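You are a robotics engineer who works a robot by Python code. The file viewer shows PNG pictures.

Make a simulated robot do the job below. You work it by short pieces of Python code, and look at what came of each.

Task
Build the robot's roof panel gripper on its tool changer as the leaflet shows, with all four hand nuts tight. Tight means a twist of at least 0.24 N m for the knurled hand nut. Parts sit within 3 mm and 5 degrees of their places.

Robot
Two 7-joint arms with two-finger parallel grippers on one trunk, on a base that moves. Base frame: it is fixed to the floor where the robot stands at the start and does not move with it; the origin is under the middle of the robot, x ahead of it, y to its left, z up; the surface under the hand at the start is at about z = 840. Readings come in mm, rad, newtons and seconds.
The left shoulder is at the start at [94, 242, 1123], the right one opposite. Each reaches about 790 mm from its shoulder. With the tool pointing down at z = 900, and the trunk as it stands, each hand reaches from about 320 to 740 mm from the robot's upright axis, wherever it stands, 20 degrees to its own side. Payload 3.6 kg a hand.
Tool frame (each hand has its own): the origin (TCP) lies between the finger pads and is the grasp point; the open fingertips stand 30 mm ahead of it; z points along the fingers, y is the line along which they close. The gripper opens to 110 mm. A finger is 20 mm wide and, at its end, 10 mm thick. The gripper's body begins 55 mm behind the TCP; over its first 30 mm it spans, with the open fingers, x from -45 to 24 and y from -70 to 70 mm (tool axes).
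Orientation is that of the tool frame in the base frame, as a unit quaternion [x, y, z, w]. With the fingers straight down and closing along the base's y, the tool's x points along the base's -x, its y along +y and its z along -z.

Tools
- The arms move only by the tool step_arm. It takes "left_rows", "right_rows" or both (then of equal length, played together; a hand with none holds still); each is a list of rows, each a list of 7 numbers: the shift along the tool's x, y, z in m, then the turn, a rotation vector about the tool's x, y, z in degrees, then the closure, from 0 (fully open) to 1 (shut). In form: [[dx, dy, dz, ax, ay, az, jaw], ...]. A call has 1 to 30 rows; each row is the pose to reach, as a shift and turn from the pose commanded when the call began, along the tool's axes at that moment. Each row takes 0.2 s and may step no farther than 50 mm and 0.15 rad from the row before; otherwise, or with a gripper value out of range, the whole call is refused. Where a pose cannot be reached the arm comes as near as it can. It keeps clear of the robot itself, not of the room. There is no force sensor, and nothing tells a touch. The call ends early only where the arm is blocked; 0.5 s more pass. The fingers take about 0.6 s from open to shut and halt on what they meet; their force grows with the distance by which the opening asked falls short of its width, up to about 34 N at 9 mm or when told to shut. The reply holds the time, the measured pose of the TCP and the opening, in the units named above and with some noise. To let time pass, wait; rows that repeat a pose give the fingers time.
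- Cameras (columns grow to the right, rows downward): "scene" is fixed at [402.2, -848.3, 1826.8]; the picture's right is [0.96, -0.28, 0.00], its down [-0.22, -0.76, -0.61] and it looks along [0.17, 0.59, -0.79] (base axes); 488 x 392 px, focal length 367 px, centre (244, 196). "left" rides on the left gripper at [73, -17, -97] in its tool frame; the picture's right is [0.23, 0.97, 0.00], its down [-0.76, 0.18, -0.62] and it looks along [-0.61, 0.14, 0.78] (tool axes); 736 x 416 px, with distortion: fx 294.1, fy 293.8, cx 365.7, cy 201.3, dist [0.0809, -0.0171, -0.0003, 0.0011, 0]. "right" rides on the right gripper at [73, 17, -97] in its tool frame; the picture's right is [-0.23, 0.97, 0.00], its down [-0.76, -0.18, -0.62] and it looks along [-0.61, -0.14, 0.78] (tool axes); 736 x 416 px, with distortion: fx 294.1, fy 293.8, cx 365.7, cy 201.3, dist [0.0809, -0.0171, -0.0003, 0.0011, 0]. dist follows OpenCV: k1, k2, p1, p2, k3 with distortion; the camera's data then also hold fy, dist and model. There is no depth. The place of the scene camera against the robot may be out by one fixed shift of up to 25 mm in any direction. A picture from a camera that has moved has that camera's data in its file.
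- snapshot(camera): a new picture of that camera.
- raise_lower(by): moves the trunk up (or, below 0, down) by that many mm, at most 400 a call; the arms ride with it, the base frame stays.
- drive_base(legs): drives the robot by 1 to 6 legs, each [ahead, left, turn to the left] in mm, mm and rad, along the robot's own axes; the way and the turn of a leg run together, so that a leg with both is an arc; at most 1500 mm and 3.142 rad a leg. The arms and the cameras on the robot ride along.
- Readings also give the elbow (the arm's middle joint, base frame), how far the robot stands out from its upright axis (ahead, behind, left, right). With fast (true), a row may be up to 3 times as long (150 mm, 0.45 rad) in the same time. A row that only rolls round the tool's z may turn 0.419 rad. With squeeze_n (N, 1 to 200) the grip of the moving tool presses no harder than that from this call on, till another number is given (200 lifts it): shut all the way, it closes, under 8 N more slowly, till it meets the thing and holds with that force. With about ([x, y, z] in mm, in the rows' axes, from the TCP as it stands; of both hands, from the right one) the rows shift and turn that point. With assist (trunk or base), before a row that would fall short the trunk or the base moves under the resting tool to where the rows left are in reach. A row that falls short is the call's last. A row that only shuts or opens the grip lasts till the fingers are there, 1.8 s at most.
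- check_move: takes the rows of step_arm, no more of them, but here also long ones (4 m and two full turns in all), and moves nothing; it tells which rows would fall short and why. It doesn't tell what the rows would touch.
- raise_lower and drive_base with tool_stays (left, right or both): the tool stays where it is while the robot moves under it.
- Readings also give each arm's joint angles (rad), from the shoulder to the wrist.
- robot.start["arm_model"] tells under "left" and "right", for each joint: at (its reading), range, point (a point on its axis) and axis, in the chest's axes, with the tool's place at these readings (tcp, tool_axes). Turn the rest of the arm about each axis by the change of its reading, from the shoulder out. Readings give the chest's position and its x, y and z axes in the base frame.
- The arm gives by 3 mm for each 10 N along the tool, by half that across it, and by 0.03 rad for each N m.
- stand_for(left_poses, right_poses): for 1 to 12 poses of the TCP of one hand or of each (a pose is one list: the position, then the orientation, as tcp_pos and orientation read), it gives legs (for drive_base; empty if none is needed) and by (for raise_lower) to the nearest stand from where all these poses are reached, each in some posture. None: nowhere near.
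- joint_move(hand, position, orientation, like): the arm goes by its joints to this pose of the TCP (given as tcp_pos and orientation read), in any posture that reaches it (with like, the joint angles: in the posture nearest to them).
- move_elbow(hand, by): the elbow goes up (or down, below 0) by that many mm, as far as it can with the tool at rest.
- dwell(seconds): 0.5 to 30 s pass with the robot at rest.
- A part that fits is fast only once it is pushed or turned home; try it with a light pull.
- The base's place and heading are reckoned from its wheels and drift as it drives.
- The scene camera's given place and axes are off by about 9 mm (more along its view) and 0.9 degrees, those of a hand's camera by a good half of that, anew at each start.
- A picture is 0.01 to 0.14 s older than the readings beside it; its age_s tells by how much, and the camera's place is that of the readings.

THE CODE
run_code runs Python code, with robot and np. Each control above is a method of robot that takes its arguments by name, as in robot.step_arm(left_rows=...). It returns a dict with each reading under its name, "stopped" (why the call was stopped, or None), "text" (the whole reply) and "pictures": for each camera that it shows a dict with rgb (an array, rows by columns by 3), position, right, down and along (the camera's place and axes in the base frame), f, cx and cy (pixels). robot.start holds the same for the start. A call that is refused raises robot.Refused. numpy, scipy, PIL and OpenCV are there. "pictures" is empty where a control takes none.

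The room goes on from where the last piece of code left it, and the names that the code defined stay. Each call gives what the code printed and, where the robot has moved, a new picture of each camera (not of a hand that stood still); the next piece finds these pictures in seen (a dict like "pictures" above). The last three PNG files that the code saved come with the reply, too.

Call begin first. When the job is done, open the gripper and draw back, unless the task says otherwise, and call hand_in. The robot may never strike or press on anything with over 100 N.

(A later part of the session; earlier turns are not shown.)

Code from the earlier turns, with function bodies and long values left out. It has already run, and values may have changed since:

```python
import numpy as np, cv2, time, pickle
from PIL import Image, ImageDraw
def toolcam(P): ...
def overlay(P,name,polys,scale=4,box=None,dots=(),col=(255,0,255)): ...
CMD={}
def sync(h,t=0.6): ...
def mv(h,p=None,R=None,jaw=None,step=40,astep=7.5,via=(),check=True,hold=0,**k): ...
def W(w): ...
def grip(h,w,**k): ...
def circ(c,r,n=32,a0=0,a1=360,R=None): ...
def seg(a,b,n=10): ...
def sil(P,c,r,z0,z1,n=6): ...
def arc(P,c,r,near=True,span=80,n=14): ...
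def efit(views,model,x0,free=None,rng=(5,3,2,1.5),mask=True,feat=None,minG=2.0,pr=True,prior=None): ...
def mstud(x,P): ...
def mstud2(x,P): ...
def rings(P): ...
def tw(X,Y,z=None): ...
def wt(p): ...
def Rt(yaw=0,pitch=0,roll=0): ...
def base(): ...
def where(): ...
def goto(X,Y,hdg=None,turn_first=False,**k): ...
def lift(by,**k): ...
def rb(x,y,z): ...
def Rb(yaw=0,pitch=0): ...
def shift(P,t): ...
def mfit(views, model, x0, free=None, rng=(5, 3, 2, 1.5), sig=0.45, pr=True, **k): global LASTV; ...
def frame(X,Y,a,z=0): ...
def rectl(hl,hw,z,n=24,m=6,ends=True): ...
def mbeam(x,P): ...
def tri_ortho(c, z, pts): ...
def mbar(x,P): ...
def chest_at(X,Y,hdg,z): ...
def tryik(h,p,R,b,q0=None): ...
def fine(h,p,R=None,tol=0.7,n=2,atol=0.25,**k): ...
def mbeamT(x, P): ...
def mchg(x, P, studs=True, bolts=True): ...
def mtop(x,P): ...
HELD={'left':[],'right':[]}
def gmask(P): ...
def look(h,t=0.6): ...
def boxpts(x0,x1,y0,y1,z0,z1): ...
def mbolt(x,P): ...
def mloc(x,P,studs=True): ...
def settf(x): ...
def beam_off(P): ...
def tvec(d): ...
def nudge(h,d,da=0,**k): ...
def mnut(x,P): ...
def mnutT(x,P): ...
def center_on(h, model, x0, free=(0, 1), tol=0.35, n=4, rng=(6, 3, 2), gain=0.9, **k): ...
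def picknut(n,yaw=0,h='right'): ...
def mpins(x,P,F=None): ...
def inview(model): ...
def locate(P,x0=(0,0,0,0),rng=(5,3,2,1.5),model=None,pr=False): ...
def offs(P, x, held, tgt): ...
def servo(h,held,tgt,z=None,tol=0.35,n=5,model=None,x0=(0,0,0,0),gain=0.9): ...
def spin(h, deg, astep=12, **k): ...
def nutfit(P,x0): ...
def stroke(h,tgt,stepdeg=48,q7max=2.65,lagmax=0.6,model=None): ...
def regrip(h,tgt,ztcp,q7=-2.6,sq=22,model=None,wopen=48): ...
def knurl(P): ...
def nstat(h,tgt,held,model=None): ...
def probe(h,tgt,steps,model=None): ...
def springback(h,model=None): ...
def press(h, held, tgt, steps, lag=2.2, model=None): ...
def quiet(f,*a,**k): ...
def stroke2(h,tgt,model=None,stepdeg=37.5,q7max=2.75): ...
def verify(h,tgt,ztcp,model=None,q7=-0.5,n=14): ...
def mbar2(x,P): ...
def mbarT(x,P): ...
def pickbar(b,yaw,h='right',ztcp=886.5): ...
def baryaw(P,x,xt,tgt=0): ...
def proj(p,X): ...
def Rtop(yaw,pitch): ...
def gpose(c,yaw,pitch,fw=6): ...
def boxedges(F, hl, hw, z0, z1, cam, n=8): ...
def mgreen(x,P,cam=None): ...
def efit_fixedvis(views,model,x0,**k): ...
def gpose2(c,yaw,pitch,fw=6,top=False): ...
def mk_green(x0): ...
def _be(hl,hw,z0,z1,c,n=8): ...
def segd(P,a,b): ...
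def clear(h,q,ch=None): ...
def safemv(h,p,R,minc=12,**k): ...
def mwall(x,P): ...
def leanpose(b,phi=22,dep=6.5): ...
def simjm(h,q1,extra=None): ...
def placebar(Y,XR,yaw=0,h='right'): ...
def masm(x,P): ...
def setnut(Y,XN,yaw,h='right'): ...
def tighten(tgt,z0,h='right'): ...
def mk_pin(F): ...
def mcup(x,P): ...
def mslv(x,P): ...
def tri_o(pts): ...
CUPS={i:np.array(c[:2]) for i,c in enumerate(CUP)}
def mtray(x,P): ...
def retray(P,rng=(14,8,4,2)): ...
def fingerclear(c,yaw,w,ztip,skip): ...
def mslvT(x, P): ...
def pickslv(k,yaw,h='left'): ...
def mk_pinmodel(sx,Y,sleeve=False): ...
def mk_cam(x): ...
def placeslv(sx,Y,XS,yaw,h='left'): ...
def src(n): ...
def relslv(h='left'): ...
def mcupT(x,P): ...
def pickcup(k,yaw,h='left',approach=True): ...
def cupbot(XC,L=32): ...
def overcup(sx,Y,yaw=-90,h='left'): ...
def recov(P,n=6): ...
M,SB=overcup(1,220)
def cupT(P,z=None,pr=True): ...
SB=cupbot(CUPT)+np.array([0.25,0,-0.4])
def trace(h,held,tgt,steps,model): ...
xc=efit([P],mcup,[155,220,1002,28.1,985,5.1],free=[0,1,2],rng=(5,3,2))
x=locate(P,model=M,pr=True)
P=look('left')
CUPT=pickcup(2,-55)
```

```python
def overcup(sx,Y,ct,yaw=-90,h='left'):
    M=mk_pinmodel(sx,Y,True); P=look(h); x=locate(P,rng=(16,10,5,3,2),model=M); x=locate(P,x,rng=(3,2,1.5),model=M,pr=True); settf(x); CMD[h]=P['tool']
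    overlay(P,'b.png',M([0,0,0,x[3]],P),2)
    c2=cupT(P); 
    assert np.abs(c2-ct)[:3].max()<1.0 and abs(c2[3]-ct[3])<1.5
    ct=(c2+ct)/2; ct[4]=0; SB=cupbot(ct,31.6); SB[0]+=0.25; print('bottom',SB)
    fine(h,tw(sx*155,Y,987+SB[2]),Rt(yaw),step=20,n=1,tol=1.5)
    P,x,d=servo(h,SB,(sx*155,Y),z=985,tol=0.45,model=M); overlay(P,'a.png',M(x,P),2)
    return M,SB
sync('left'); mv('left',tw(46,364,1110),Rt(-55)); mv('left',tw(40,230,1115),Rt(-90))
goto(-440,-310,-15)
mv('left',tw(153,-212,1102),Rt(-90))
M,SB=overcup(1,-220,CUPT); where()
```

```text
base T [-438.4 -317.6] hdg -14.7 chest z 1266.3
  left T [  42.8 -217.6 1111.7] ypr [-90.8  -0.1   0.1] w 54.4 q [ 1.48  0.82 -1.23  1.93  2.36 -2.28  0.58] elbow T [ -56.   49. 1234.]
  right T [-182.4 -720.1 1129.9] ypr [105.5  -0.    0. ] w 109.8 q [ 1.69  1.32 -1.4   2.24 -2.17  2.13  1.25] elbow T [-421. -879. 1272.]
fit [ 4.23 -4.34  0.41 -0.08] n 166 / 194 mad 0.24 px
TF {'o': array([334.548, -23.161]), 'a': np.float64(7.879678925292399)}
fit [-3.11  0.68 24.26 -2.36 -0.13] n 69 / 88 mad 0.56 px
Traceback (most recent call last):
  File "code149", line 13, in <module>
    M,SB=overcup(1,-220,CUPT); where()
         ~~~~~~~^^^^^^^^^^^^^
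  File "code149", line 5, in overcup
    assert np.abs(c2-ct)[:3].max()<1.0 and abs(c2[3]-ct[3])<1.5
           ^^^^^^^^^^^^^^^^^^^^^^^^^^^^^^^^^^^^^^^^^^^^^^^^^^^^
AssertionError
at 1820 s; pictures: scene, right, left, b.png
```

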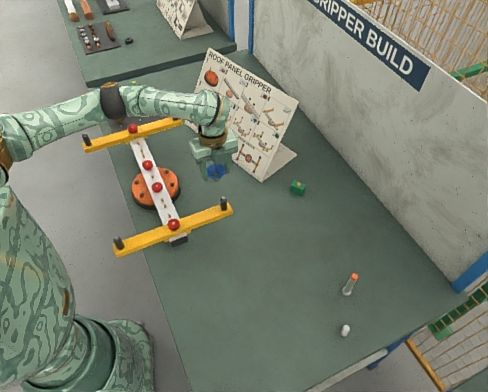

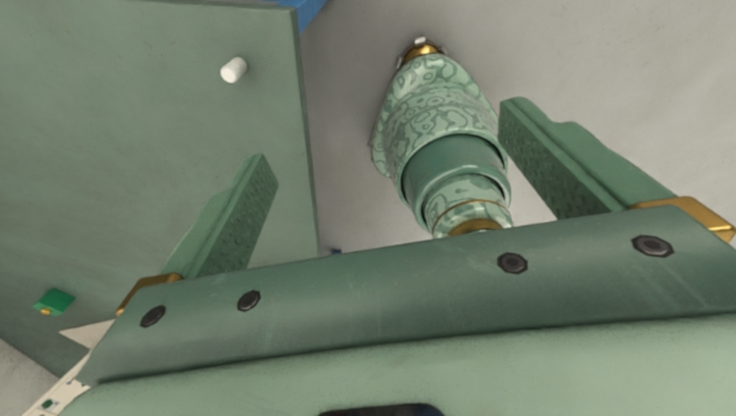

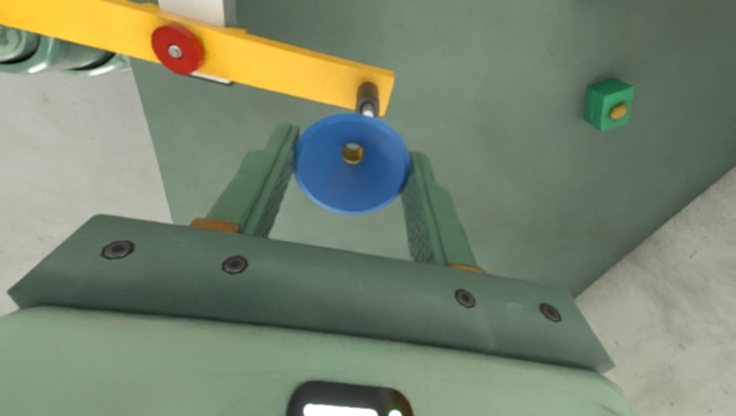

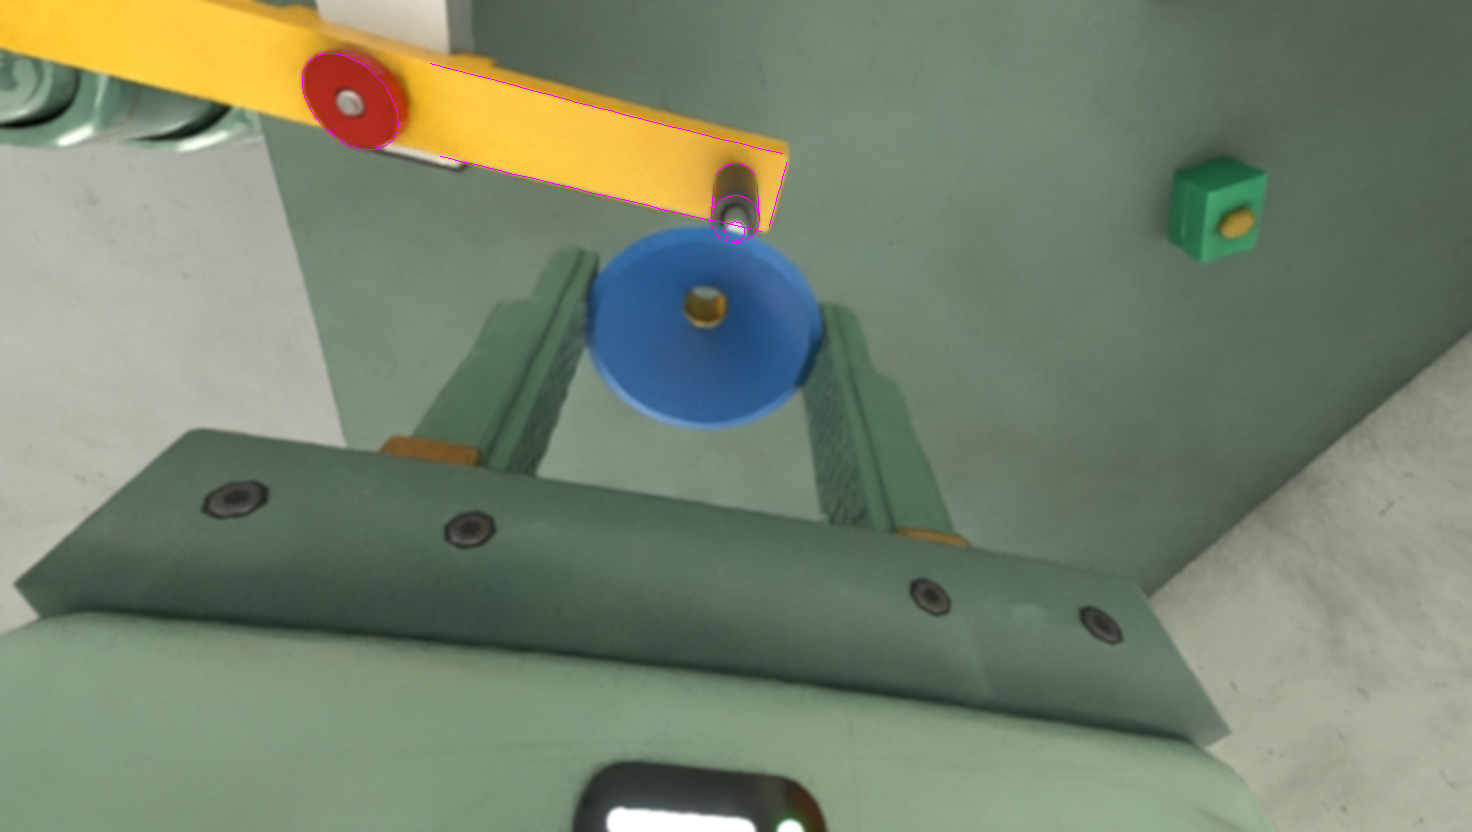

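```python
def cupT(P,x0=None,pr=True):
    T_=toolcam(P); T_['occ']=[]
    pri=lambda x:np.array([x[3]/3,x[4]/1.0,x[1]/1.0])*0.5
    if x0 is None: x0=efit([T_],mcupT,[0,0,15.5,0,0],rng=(6,3),feat=lambda im:im[...,2]-im[...,1],prior=pri,pr=False)
    return efit([T_],mcupT,x0,rng=(1.5,1.5),prior=pri,pr=pr)
P=look('left'); cupT(P); c2=cupT(P,CUPT); T_=toolcam(P); overlay(T_,'c.png',mcupT(CUPT,T_),4,(250,50,470,230))
def overcup(sx,Y,ct,yaw=-90,h='left'):
    M=mk_pinmodel(sx,Y,True); P=look(h); x=locate(P,rng=(16,10,5,3,2),model=M); x=locate(P,x,rng=(3,2,1.5),model=M,pr=True); settf(x); CMD[h]=P['tool']
    c2=cupT(P,ct); 
    assert np.abs(c2-ct)[:3].max()<1.0 and abs(c2[3]-ct[3])<1.5
    ct=(c2+ct)/2; ct[4]=0; SB=cupbot(ct,31.6); SB[0]+=0.25; print('bottom',SB)
    fine(h,tw(sx*155,Y,987+SB[2]),Rt(yaw),step=20,n=1,tol=1.5)
    P,x,d=servo(h,SB,(sx*155,Y),z=985,tol=0.45,model=M); overlay(P,'a.png',M(x,P),2)
    return M,SB
M,SB=overcup(1,-220,CUPT); where()
```

```text
fit [ 0.46 -0.03 15.88  0.53  0.26] n 66 / 88 mad 0.20 px
fit [ 0.46 -0.03 15.88  0.53  0.26] n 66 / 88 mad 0.20 px
fit [ 0.13  0.06 -0.04 -0.11] n 166 / 194 mad 0.24 px
TF {'o': array([334.672, -23.084]), 'a': np.float64(7.84005035138378)}
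fit [ 0.44 -0.04 15.89  0.57  0.33] n 67 / 88 mad 0.17 px
bottom [ 0.99  -0.039 47.564]
  off [  0.12  -0.88 987.72] asm [0.49 0.49 0.   0.18]
  off [ -0.36  -0.68 985.82] asm [ 0.43  1.32 -0.06  0.84]
  off [  0.15  -0.94 985.32] asm [-0.23  0.39 -0.03  0.39]
  off [  0.16  -0.79 985.4 ] asm [-0.06  0.38 -0.08  0.31]
  off [  0.52   0.19 985.11] asm [ 0.98  0.45 -0.09 -0.07]
  off [  0.52   0.22 985.09] asm [ 1.05  0.48 -0.11 -0.09]
base T [-444.8 -310.4] hdg -15.1 chest z 1264.2
  left T [ 155.6 -222.3 1032.7] ypr [-90.   -0.1   0.1] w 54.4 q [ 1.29  0.58 -1.09  1.34  1.98 -2.2   0.11] elbow T [ -41.  -12. 1179.]
  right T [-191.4 -714.7 1129.9] ypr [105.2  -0.    0. ] w 109.8 q [ 1.69  1.32 -1.4   2.24 -2.17  2.14  1.25] elbow T [-433. -870. 1272.]
at 1829 s; pictures: scene, left, c.png, a.png
```

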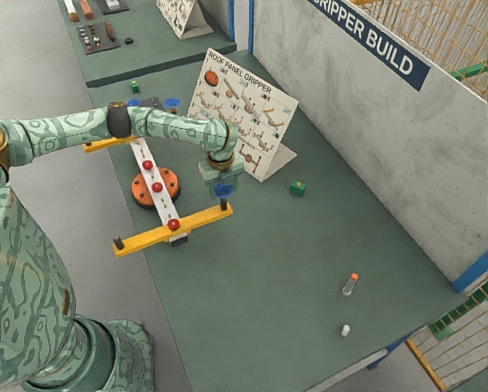

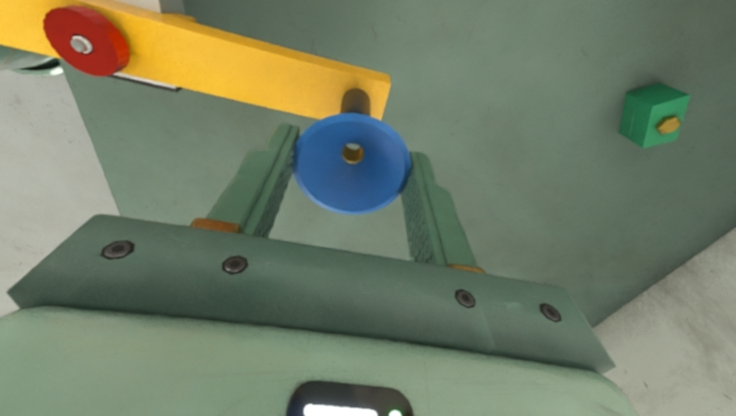

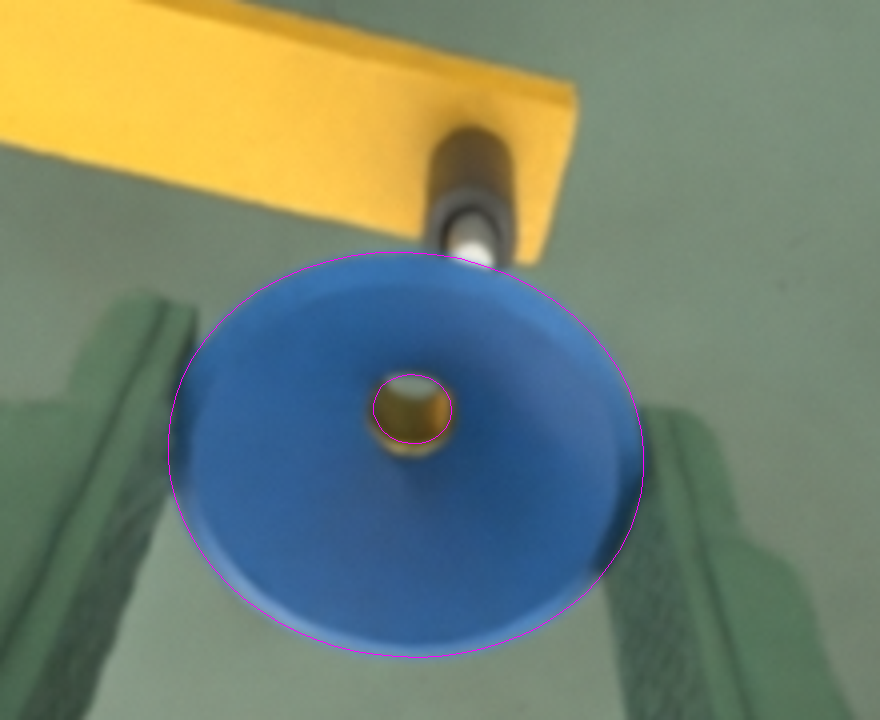

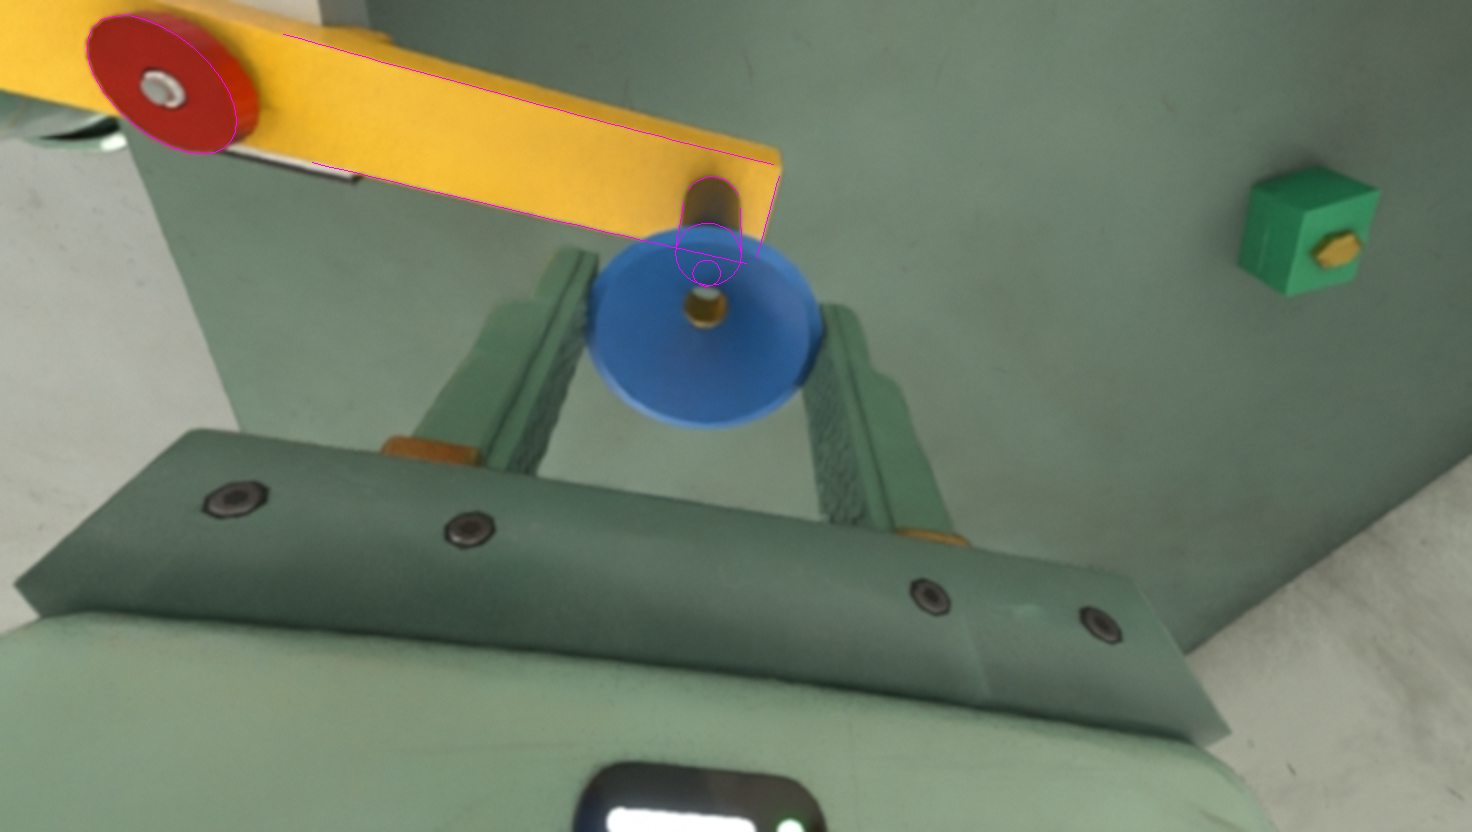

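```python
def seatcup(sx,Y,M,SB,h='left'):
    tgt=(sx*155,Y); P,d,L=press(h,SB,tgt,[2,2,2,2,2,2,2,1.5,1.5,1.5,1.5],lag=2.5,model=M)
    overlay(P,'a.png',[],4,(230,30,480,240))
    if d[2]>971: print('NOT SEATED'); return False
    P=trace(h,SB,tgt,[L,1.5,1.5],M); x=locate(P,model=M); d2=offs(P,x,SB,tgt); ok=d2[2]-d[2]<0.8; print('fast',ok)
    nudge(h,[0,0,-3],step=4); return ok
ok=seatcup(1,-220,M,SB)
```

```text
at [ -0.1   -0.1  982.81] behind -0.3 tilt [ 0.07 -0.1   0.06] asm [ 0.6  0.3 -0.1 -0.6]
  at [ -0.59  -0.04 981.12] behind 0.3 tilt [ 0.14 -0.09  0.05] asm [ 0.7  0.2 -0.  -0.5]
  at [ -0.35  -0.03 978.71] behind -0.1 tilt [ 0.1  -0.06  0.06] asm [0.  0.6 0.  0. ]
  at [  0.15   0.14 977.79] behind 1.1 tilt [ 0.12 -0.34  0.02] asm [-0.2  1.1 -0.  -0.2]
  at [  0.24   0.28 975.1 ] behind 0.4 tilt [ 0.   -0.2   0.06] asm [-0.1 -0.   0.1 -0. ]
  at [  0.12   0.24 974.09] behind 1.4 tilt [-0.02 -0.45  0.02] asm [-0.1  0.8 -0.  -0.5]
  at [  0.1    0.02 971.97] behind 0.9 tilt [ 0.16 -0.27 -0.04] asm [ 0.5  0.6 -0.1 -0.2]
  at [  0.26  -0.1  970.03] behind 0.4 tilt [ 0.21 -0.22  0.03] asm [-0.1  1.   0.   0.6]
  at [  0.44   0.21 968.81] behind 0.3 tilt [ 0.03 -0.18 -0.01] asm [ 0.4  0.9 -0.1  0.6]
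  at [  0.49   0.18 968.78] behind 1.7 tilt [ 0.04 -0.15 -0.03] asm [ 0.3  0.8 -0.1  0.6]
  at [  0.5    0.13 968.7 ] behind 3.2 tilt [ 0.06 -0.12 -0.05] asm [ 0.3  0.9 -0.2  0.6]
  step 3.168208966057364 at [  0.47   0.18 968.76] cmd z 966.6 w 54.4
  step 1.5 at [  0.52   0.19 968.83] cmd z 968.1 w 54.4
  step 1.5 at [  0.44   0.22 969.05] cmd z 969.6 w 54.4
fast True
at 1844 s; pictures: scene, left, a.png
```

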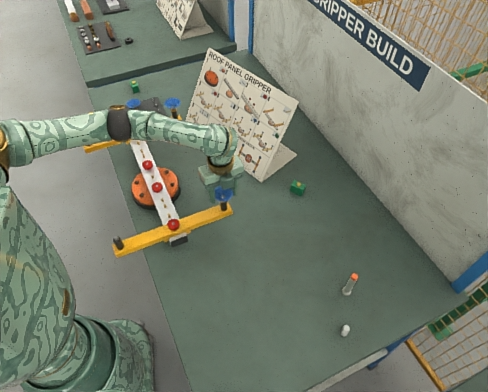

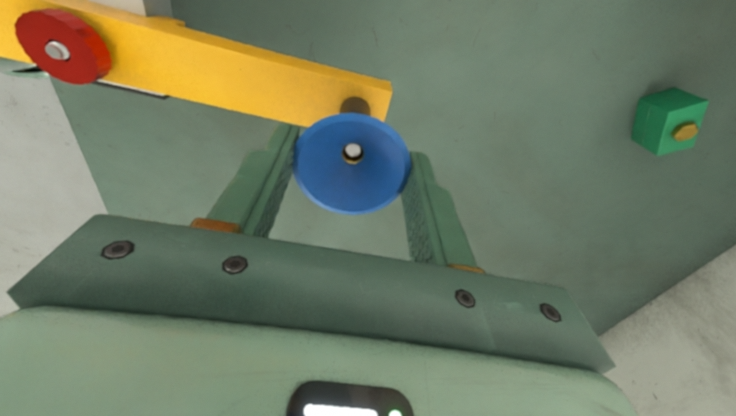

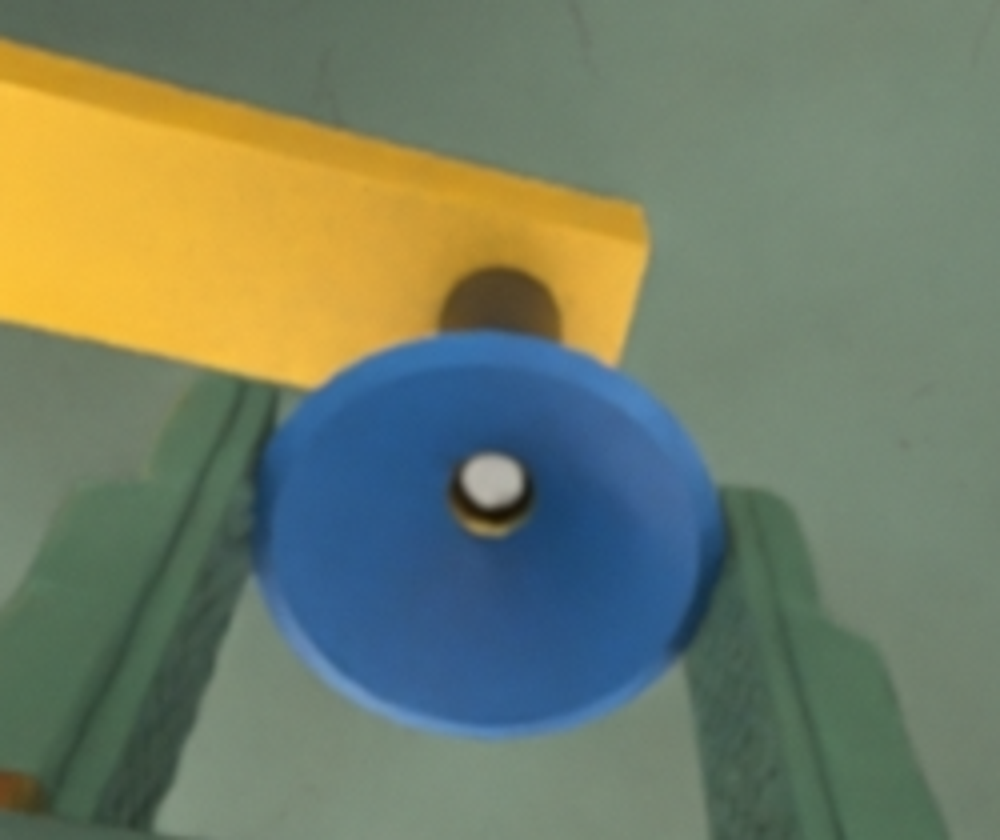

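```python
P=trace('left',SB,(155,-220),[3,1.2,1.2],M); nudge('left',[0,0,-5],step=4); P=trace('left',SB,(155,-220),[0.01],M)
```

```text
step 3 at [  0.44   0.23 969.11] cmd z 969.6 w 54.4
  step 1.2 at [  0.42   0.26 969.1 ] cmd z 970.8 w 54.4
  step 1.2 at [  0.24   0.41 973.36] cmd z 972.0 w 54.4
  step 0.01 at [  0.44   0.17 969.07] cmd z 967.0 w 54.4
at 1849 s; pictures: scene
```

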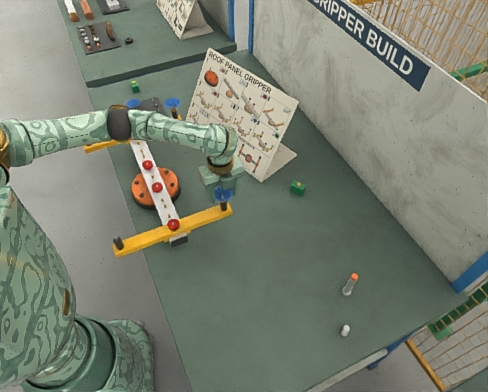

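```python
P=trace('left',SB,(155,-220),[-1.5,-1.5,-1.5],M); print('pull'); P=trace('left',SB,(155,-220),[4.5,1.5,1.3],M); print('back'); P=trace('left',SB,(155,-220),[-3,-1.5,1.5],M)
```

```text
step -1.5 at [  0.44   0.19 969.01] cmd z 965.5 w 54.4
  step -1.5 at [  0.43   0.12 968.98] cmd z 964.0 w 54.4
  step -1.5 at [  0.49   0.14 968.97] cmd z 962.5 w 54.4
pull
  step 4.5 at [  0.42   0.21 969.07] cmd z 967.0 w 54.4
  step 1.5 at [  0.31   0.3  969.05] cmd z 968.5 w 54.4
  step 1.3 at [  0.35   0.29 969.06] cmd z 969.8 w 54.4
back
  step -3 at [  0.35   0.32 969.04] cmd z 966.8 w 54.4
  step -1.5 at [  0.43   0.29 968.99] cmd z 965.3 w 54.4
  step 1.5 at [  0.41   0.27 968.96] cmd z 966.8 w 54.4
at 1857 s; pictures: scene
```

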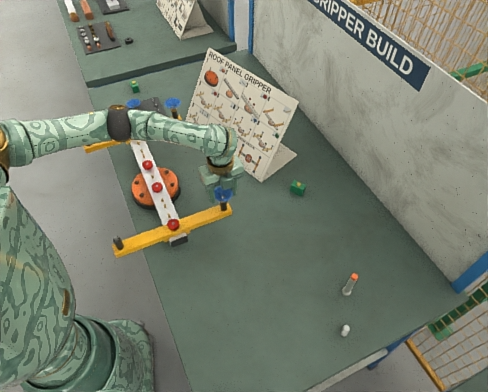

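```python
def relcup(sx,Y,h='left'):
    grip(h,72); HELD[h]=[]; nudge(h,[0,0,70],step=15); P=sync(h)
    xc=efit([P],mcup,[sx*155,Y,1001,28.1,984,5.1],free=[0,1,2],rng=(5,3,2)); overlay(P,'b.png',mcup(xc,P),2); return xc
relcup(1,-220)
mv('left',tw(20,-200,1115),Rt(-90))
goto(-525,165,-15)
mv('left',tw(-40,330,1110),Rt(-40)); mv('left',tw(-20,400,1060),Rt(0),jaw=W(70)); P=look('left'); retray(P,rng=(24,14,8,4,2))
for k in CUPS: print(k,CUPS[k],[ (y,round(float(fingerclear(CUPS[k],y,70,861,('c',k))),1)) for y in range(-90,91,15)])
overlay(P,'a.png',mtray([0,0,0],P),2); where()
```

```text
fit [ 155.86 -221.25 1000.13   28.1   984.      5.1 ] n 64 / 64 mad 0.16 px
base T [-528.2  179.7] hdg -14.8 chest z 1265.9
  left T [ -67.   289.7 1117. ] ypr [-89.8   0.1   0.2] w 72.4 q [ 1.51  0.89 -1.24  2.02  2.39 -2.26  0.61] elbow T [-157.  560. 1243.]
  right T [-276.  -228.5 1127.7] ypr [105.2  -0.    0. ] w 109.8 q [ 1.69  1.32 -1.4   2.24 -2.18  2.13  1.25] elbow T [-516. -382. 1272.]
fit [ 0.75  3.94 -0.54] n 80 / 80 mad 0.15 px
1 [ 46.794 446.362] [(-90, 20.3), (-75, 14.8), (-60, 15.2), (-45, 14.3), (-30, 17.4), (-15, 25.8), (0, 37.0), (15, 47.4), (30, 56.8), (45, 51.1), (60, 41.6), (75, 30.0), (90, 20.3)]
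3 [-28.252 397.672] [(-90, 20.3), (-75, 14.8), (-60, 15.2), (-45, 14.3), (-30, 17.4), (-15, 25.8), (0, 37.0), (15, 47.4), (30, 56.8), (45, 51.1), (60, 41.6), (75, 30.0), (90, 20.3)]
base T [-528.2  179.8] hdg -14.8 chest z 1265.9
  left T [ -19.4  399.1 1059.3] ypr [ 0.2  0.1 -0.1] w 70.6 q [ 1.52  1.16 -1.45  1.89  2.14 -1.92  1.61] elbow T [-202.  624. 1250.]
  right T [-276.  -228.4 1127.7] ypr [105.2  -0.    0. ] w 109.8 q [ 1.69  1.32 -1.4   2.24 -2.18  2.13  1.25] elbow T [-516. -382. 1272.]
at 1872 s; pictures: scene, right, left, b.png, a.png
```

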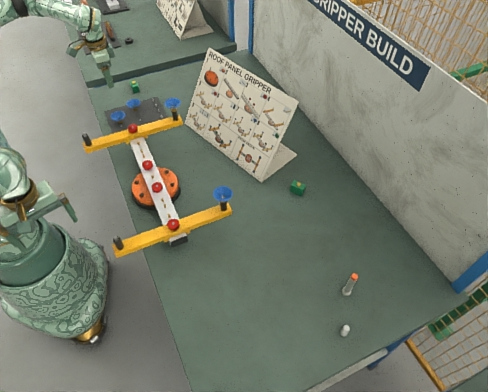

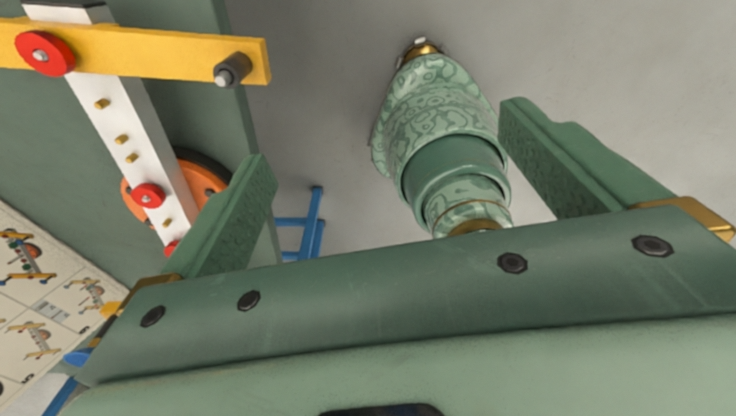

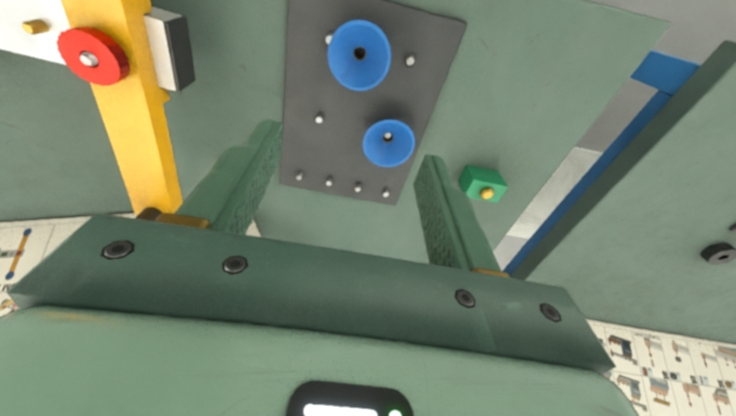

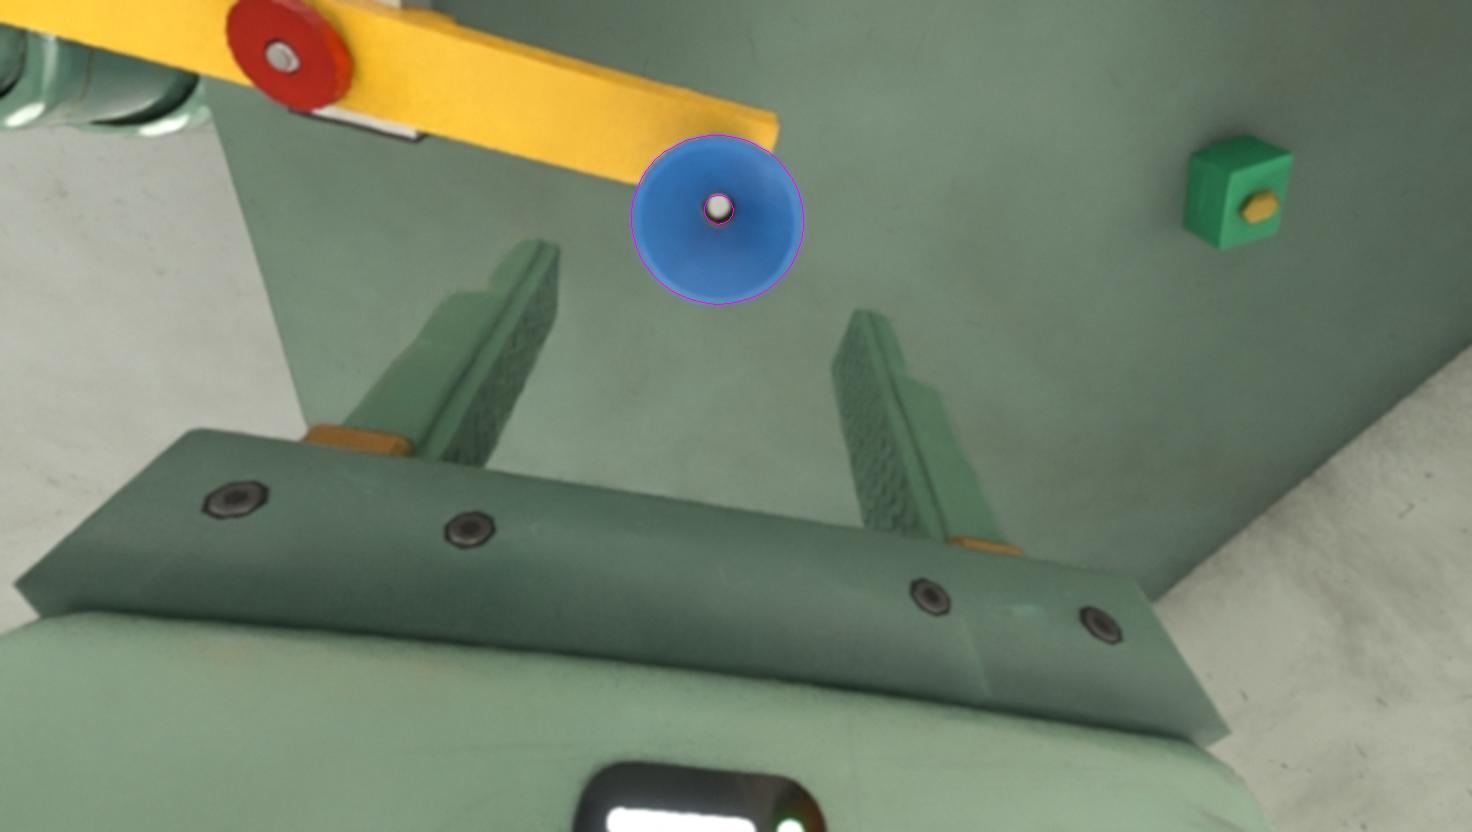

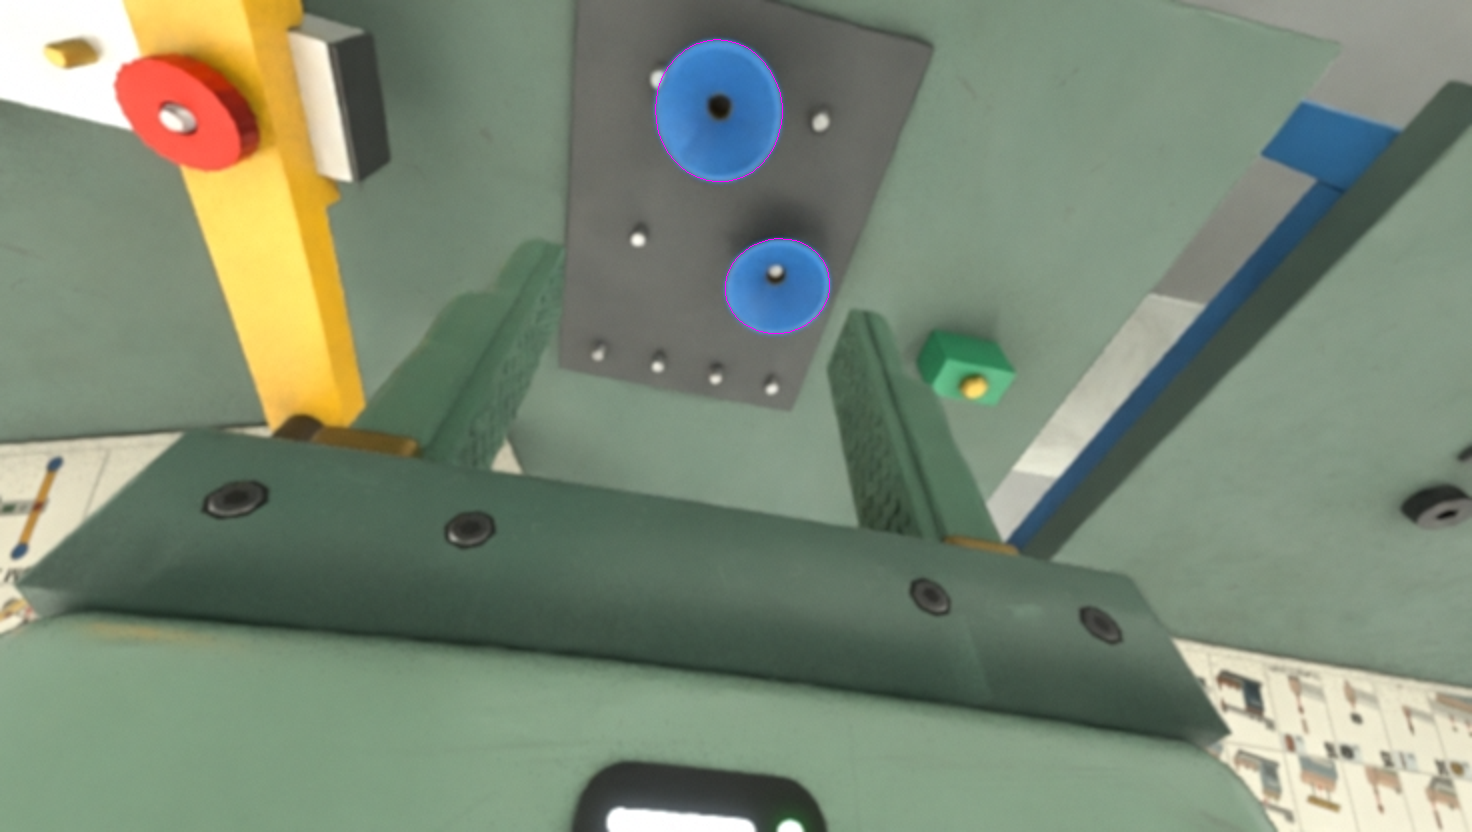

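```python
CUPT=pickcup(3,0); Image.open('a.png').save('c.png')
assert abs(CUPT[3])<2 and abs(CUPT[2]-15.5)<3 and abs(CUPT[0])<2.5
sync('left'); mv('left',tw(-30,397,1110),Rt(0)); mv('left',tw(-150,235,1115),Rt(-90))
b=wt(base()[0]); goto(-525,b[1]-450)
mv('left',tw(-153,-207,1105),Rt(-90))
M,SB=overcup(-1,-220,CUPT); where()
```

```text
fit [-29.29 397.31 876.7   28.1  859.7    5.1 ] n 64 / 64 mad 0.39 px
  off [0.29 0.7 ] part [-28.7 397.2 876.7] tcp z 915.1
  off [ 0.23 -0.23] part [-29.2 398.1 876.7] tcp z 890.4
w 53.0
on tray
fit [-0.16 -0.07 13.94 -0.07  0.3 ] n 65 / 88 mad 0.13 px
fit [ 0.21 -0.11 13.15  0.75  0.11] n 65 / 88 mad 0.26 px
base T [-528.  -272.9] hdg -14.9 chest z 1266.0
  left T [-151.5 -215.5 1112.9] ypr [-90.4  -0.    0. ] w 53.0 q [ 1.56  0.74 -1.31  2.24  2.41 -2.2   0.96] elbow T [-128.   67. 1246.]
  right T [-276.5 -674.7 1130.3] ypr [105.2  -0.    0. ] w 109.8 q [ 1.69  1.32 -1.4   2.24 -2.17  2.14  1.25] elbow T [-513. -829. 1274.]
fit [ 0.    1.98 -0.35  0.06] n 194 / 194 mad 0.29 px
TF {'o': array([334.405, -21.125]), 'a': np.float64(7.4942204664051495)}
fit [-0.47 -0.02 14.47  0.1   0.48] n 64 / 88 mad 0.34 px
Traceback (most recent call last):
  File "code155", line 6, in <module>
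    M,SB=overcup(-1,-220,CUPT); where()
         ~~~~~~~^^^^^^^^^^^^^^
  File "code150", line 10, in overcup
    assert np.abs(c2-ct)[:3].max()<1.0 and abs(c2[3]-ct[3])<1.5
           ^^^^^^^^^^^^^^^^^^^^^^^^^^^^^^^^^^^^^^^^^^^^^^^^^^^^
AssertionError
at 1894 s; pictures: scene, right, left, a.png, c.png
```

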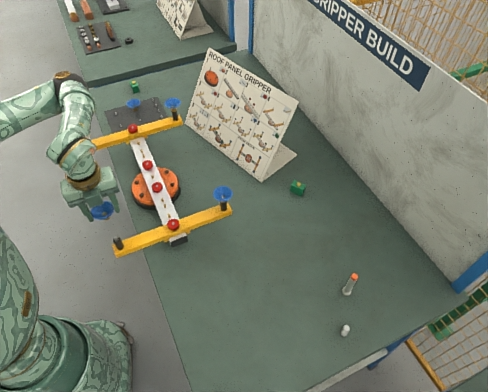

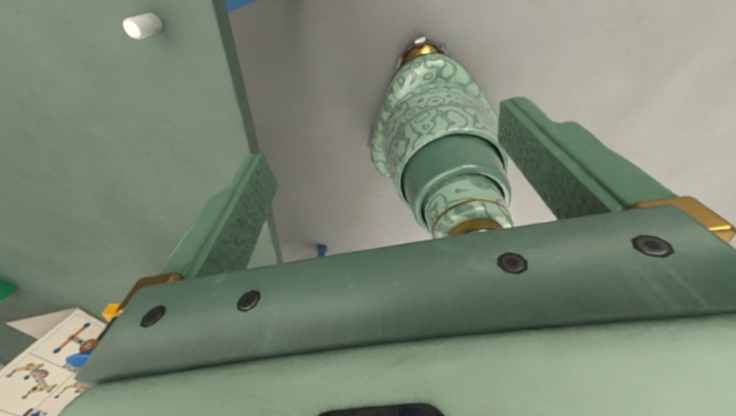

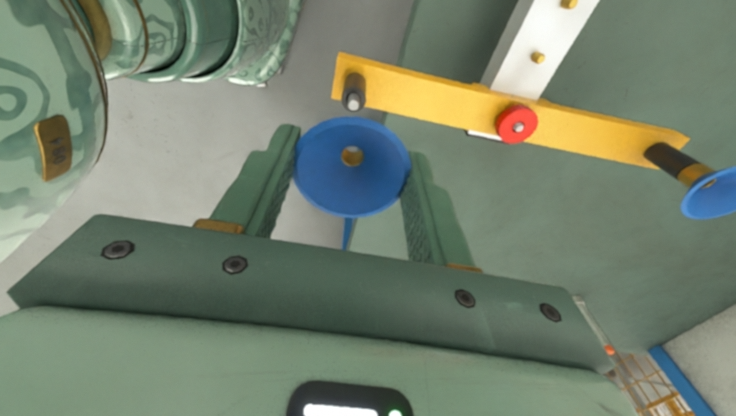

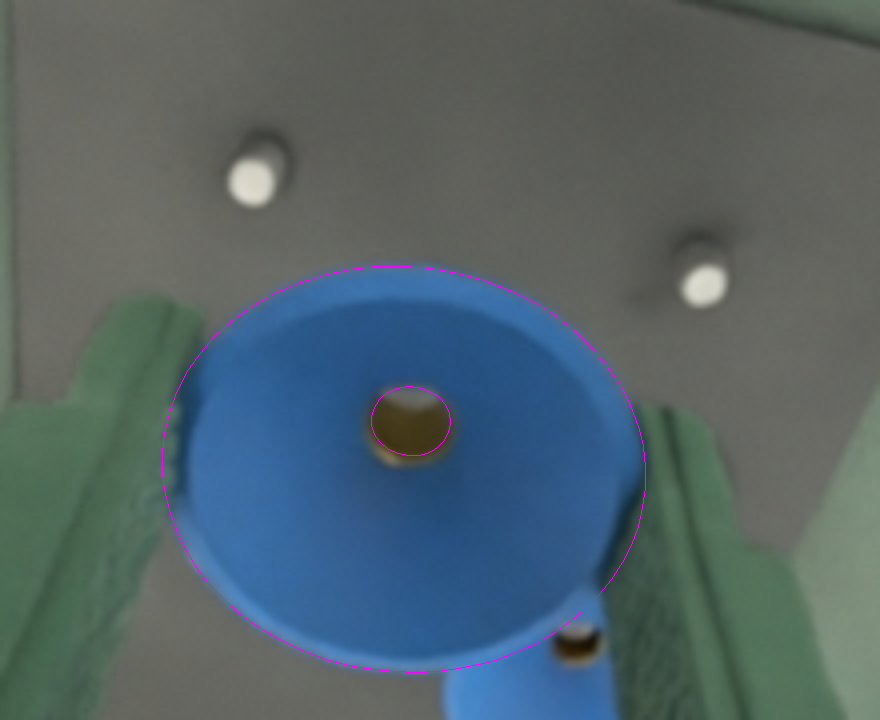

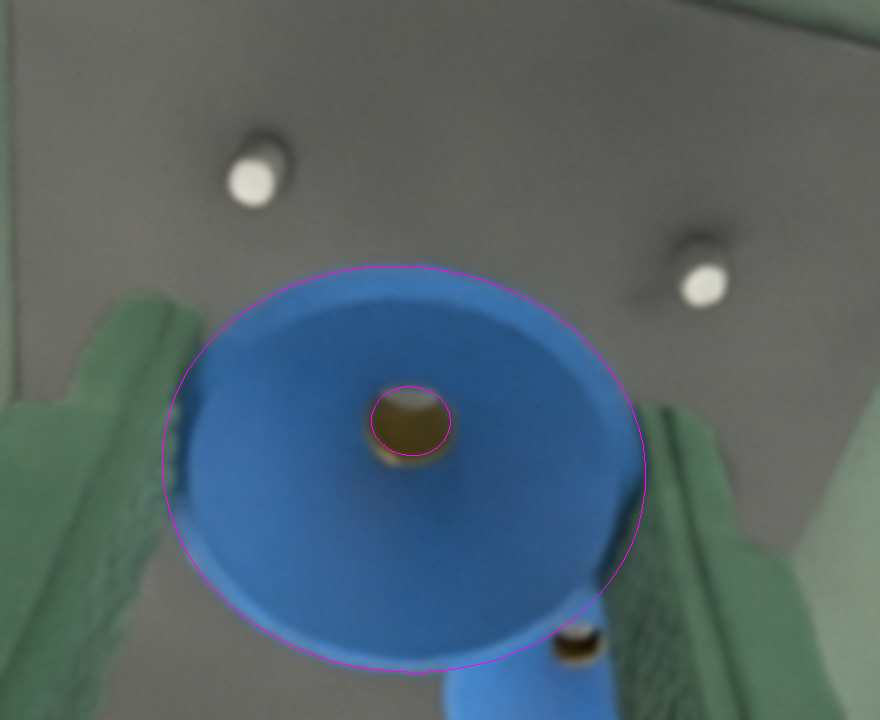

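```python
CUPT=np.array([-0.3,-0.05,14.2,0.0,0.0])
M,SB=overcup(-1,-220,CUPT)
def seatcup(sx,Y,M,SB,h='left'):
    tgt=(sx*155,Y); P,d,L=press(h,SB,tgt,[2,2,2,2,2,2,2,1.5,1.5,1.5,1.5,1.5],lag=3.0,model=M)
    overlay(P,'a.png',[],4,(230,30,480,240))
    if d[2]>971: print('NOT SEATED'); return False
    P=trace(h,SB,tgt,[L,1.2,1.2],M); x=locate(P,model=M); d2=offs(P,x,SB,tgt); ok=d2[2]-d[2]<0.8; print('fast',ok)
    P=trace(h,SB,tgt,[-2.4,-2,2],M); return ok
ok=seatcup(-1,-220,M,SB); where()
```

```text
fit [-0.07  0.05  0.03  0.07] n 193 / 194 mad 0.29 px
TF {'o': array([334.326, -21.081]), 'a': np.float64(7.522307871731684)}
fit [-0.46 -0.01 14.46  0.1   0.4 ] n 64 / 88 mad 0.28 px
bottom [-0.102 -0.031 45.928]
  off [  0.04  -0.52 987.16] asm [0.06 0.13 0.04 0.06]
  off [ -0.63   0.34 985.2 ] asm [0.55 0.36 0.05 1.21]
  off [ -0.19   0.08 984.67] asm [0.51 0.35 0.04 1.24]
  at [ -1.02   0.38 983.11] behind 0.4 tilt [0.09 0.14 0.04] asm [0.9 0.6 0.  0.5]
  at [ -0.76  -0.71 981.08] behind 0.4 tilt [-0.03  0.16  0.03] asm [ 0.7 -0.3 -0.   0. ]
  at [ -0.62  -1.   978.98] behind 0.3 tilt [ 0.05  0.11 -0.01] asm [ 0.8  0.3 -0.1  1.2]
  at [ -0.09  -0.11 977.12] behind 0.1 tilt [-0.08  0.04  0.05] asm [ 1.  -1.   0.   0.8]
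  at [ -0.05  -0.18 976.03] behind 1.1 tilt [ 0.05 -0.04  0.07] asm [0.6 0.9 0.1 0.4]
  at [  0.01  -0.17 974.76] behind 1.8 tilt [ 0.05  0.01 -0.01] asm [ 0.7  0.7 -0.  -0.3]
  at [ -0.01  -0.19 972.29] behind 1.2 tilt [ 0.04 -0.   -0.  ] asm [ 0.1  0.2 -0.1 -0.3]
  at [ -0.07  -0.08 970.44] behind -0.1 tilt [-0.02  0.03 -0.  ] asm [ 0.5 -0.2 -0.1  0.1]
  at [  0.16  -0.24 968.78] behind -0.2 tilt [0.04 0.12 0.03] asm [ 0.2  0.1 -0.  -0. ]
  at [  0.2   -0.28 968.37] behind 1.1 tilt [-0.15 -0.21  0.01] asm [ 0.7  0.5 -0.1  0.8]
  at [  0.2   -0.27 968.31] behind 2.5 tilt [-0.13 -0.23  0.  ] asm [ 0.7  0.5 -0.1  0.8]
  at [  0.19  -0.29 968.22] behind 3.9 tilt [-0.06 -0.27  0.02] asm [ 0.5  0.5 -0.1  0.8]
  step 3.9395726730710976 at [  0.22  -0.26 968.35] cmd z 967.3 w 53.0
  step 1.2 at [  0.18  -0.32 968.25] cmd z 968.5 w 53.0
  step 1.2 at [  0.13  -0.29 968.3 ] cmd z 969.7 w 53.0
fast True
  step -2.4 at [  0.13  -0.24 968.32] cmd z 967.3 w 53.0
  step -2 at [  0.15  -0.32 968.27] cmd z 965.3 w 53.0
  step 2 at [  0.13  -0.32 968.17] cmd z 967.3 w 53.0
base T [-526.4 -277.9] hdg -14.6 chest z 1263.9
  left T [-155.6 -220.  1014.6] ypr [-89.5   0.1   0.4] w 53.0 q [ 1.25  0.74 -1.34  2.24  2.03 -2.13  0.88] elbow T [-145.   69. 1170.]
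  right T [-273.1 -679.6 1129.7] ypr [105.5  -0.    0. ] w 109.8 q [ 1.7   1.32 -1.4   2.24 -2.17  2.14  1.25] elbow T [-508. -834. 1274.]
at 1917 s; pictures: scene, left, a.png
```

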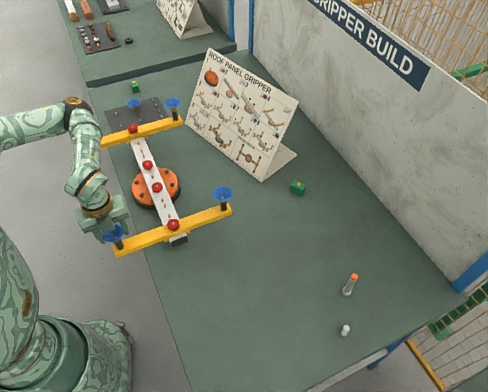

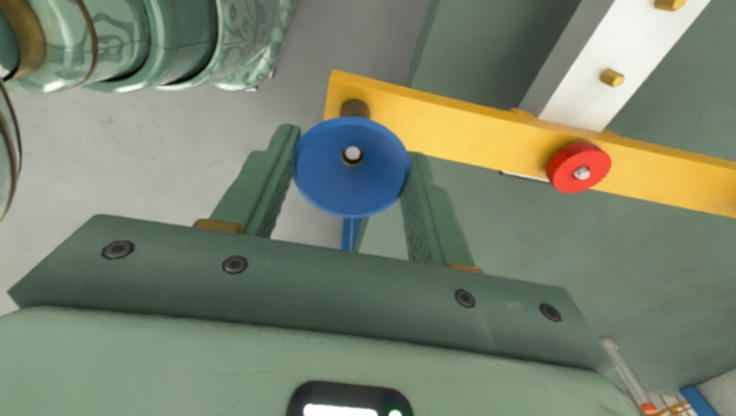

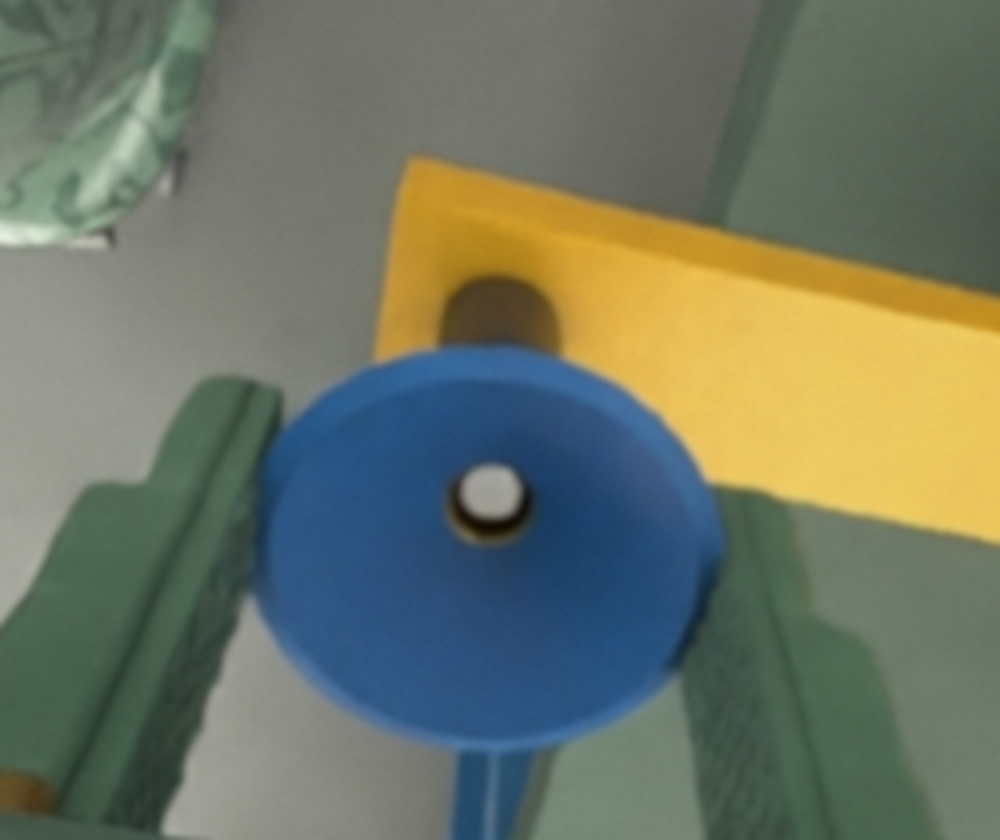

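```python
P=trace('left',SB,(-155,-220),[2.4,1.2],M); d=offs(P,locate(P,model=M),SB,(-155,-220)); P=trace('left',SB,(-155,-220),[-3.0],M)
assert d[2]<969.3
relcup(-1,-220)
mv('left',tw(-140,-200,1120),Rt(-90))
goto(-525,165,-15)
mv('left',tw(-60,330,1115),Rt(-40)); mv('left',tw(-20,400,1060),Rt(0),jaw=W(70)); P=look('left')
x=efit([P],mcup,[*CUPS[1],876.7,28.1,859.7,5.1],free=[0,1],rng=(20,12,6),feat=lambda im:im[...,2]-im[...,0]); CUPS[1]=x[:2]
CUPT=pickcup(1,0)
```

```text
step 2.4 at [  0.15  -0.29 968.36] cmd z 969.7 w 53.0
  step 1.2 at [  0.    -0.02 972.02] cmd z 970.9 w 53.0
  step -3.0 at [ -0.14  -0.17 967.98] cmd z 967.9 w 53.0
Traceback (most recent call last):
  File "code157", line 2, in <module>
    assert d[2]<969.3
           ^^^^^^^^^^
AssertionError
at 1920 s; pictures: scene
```

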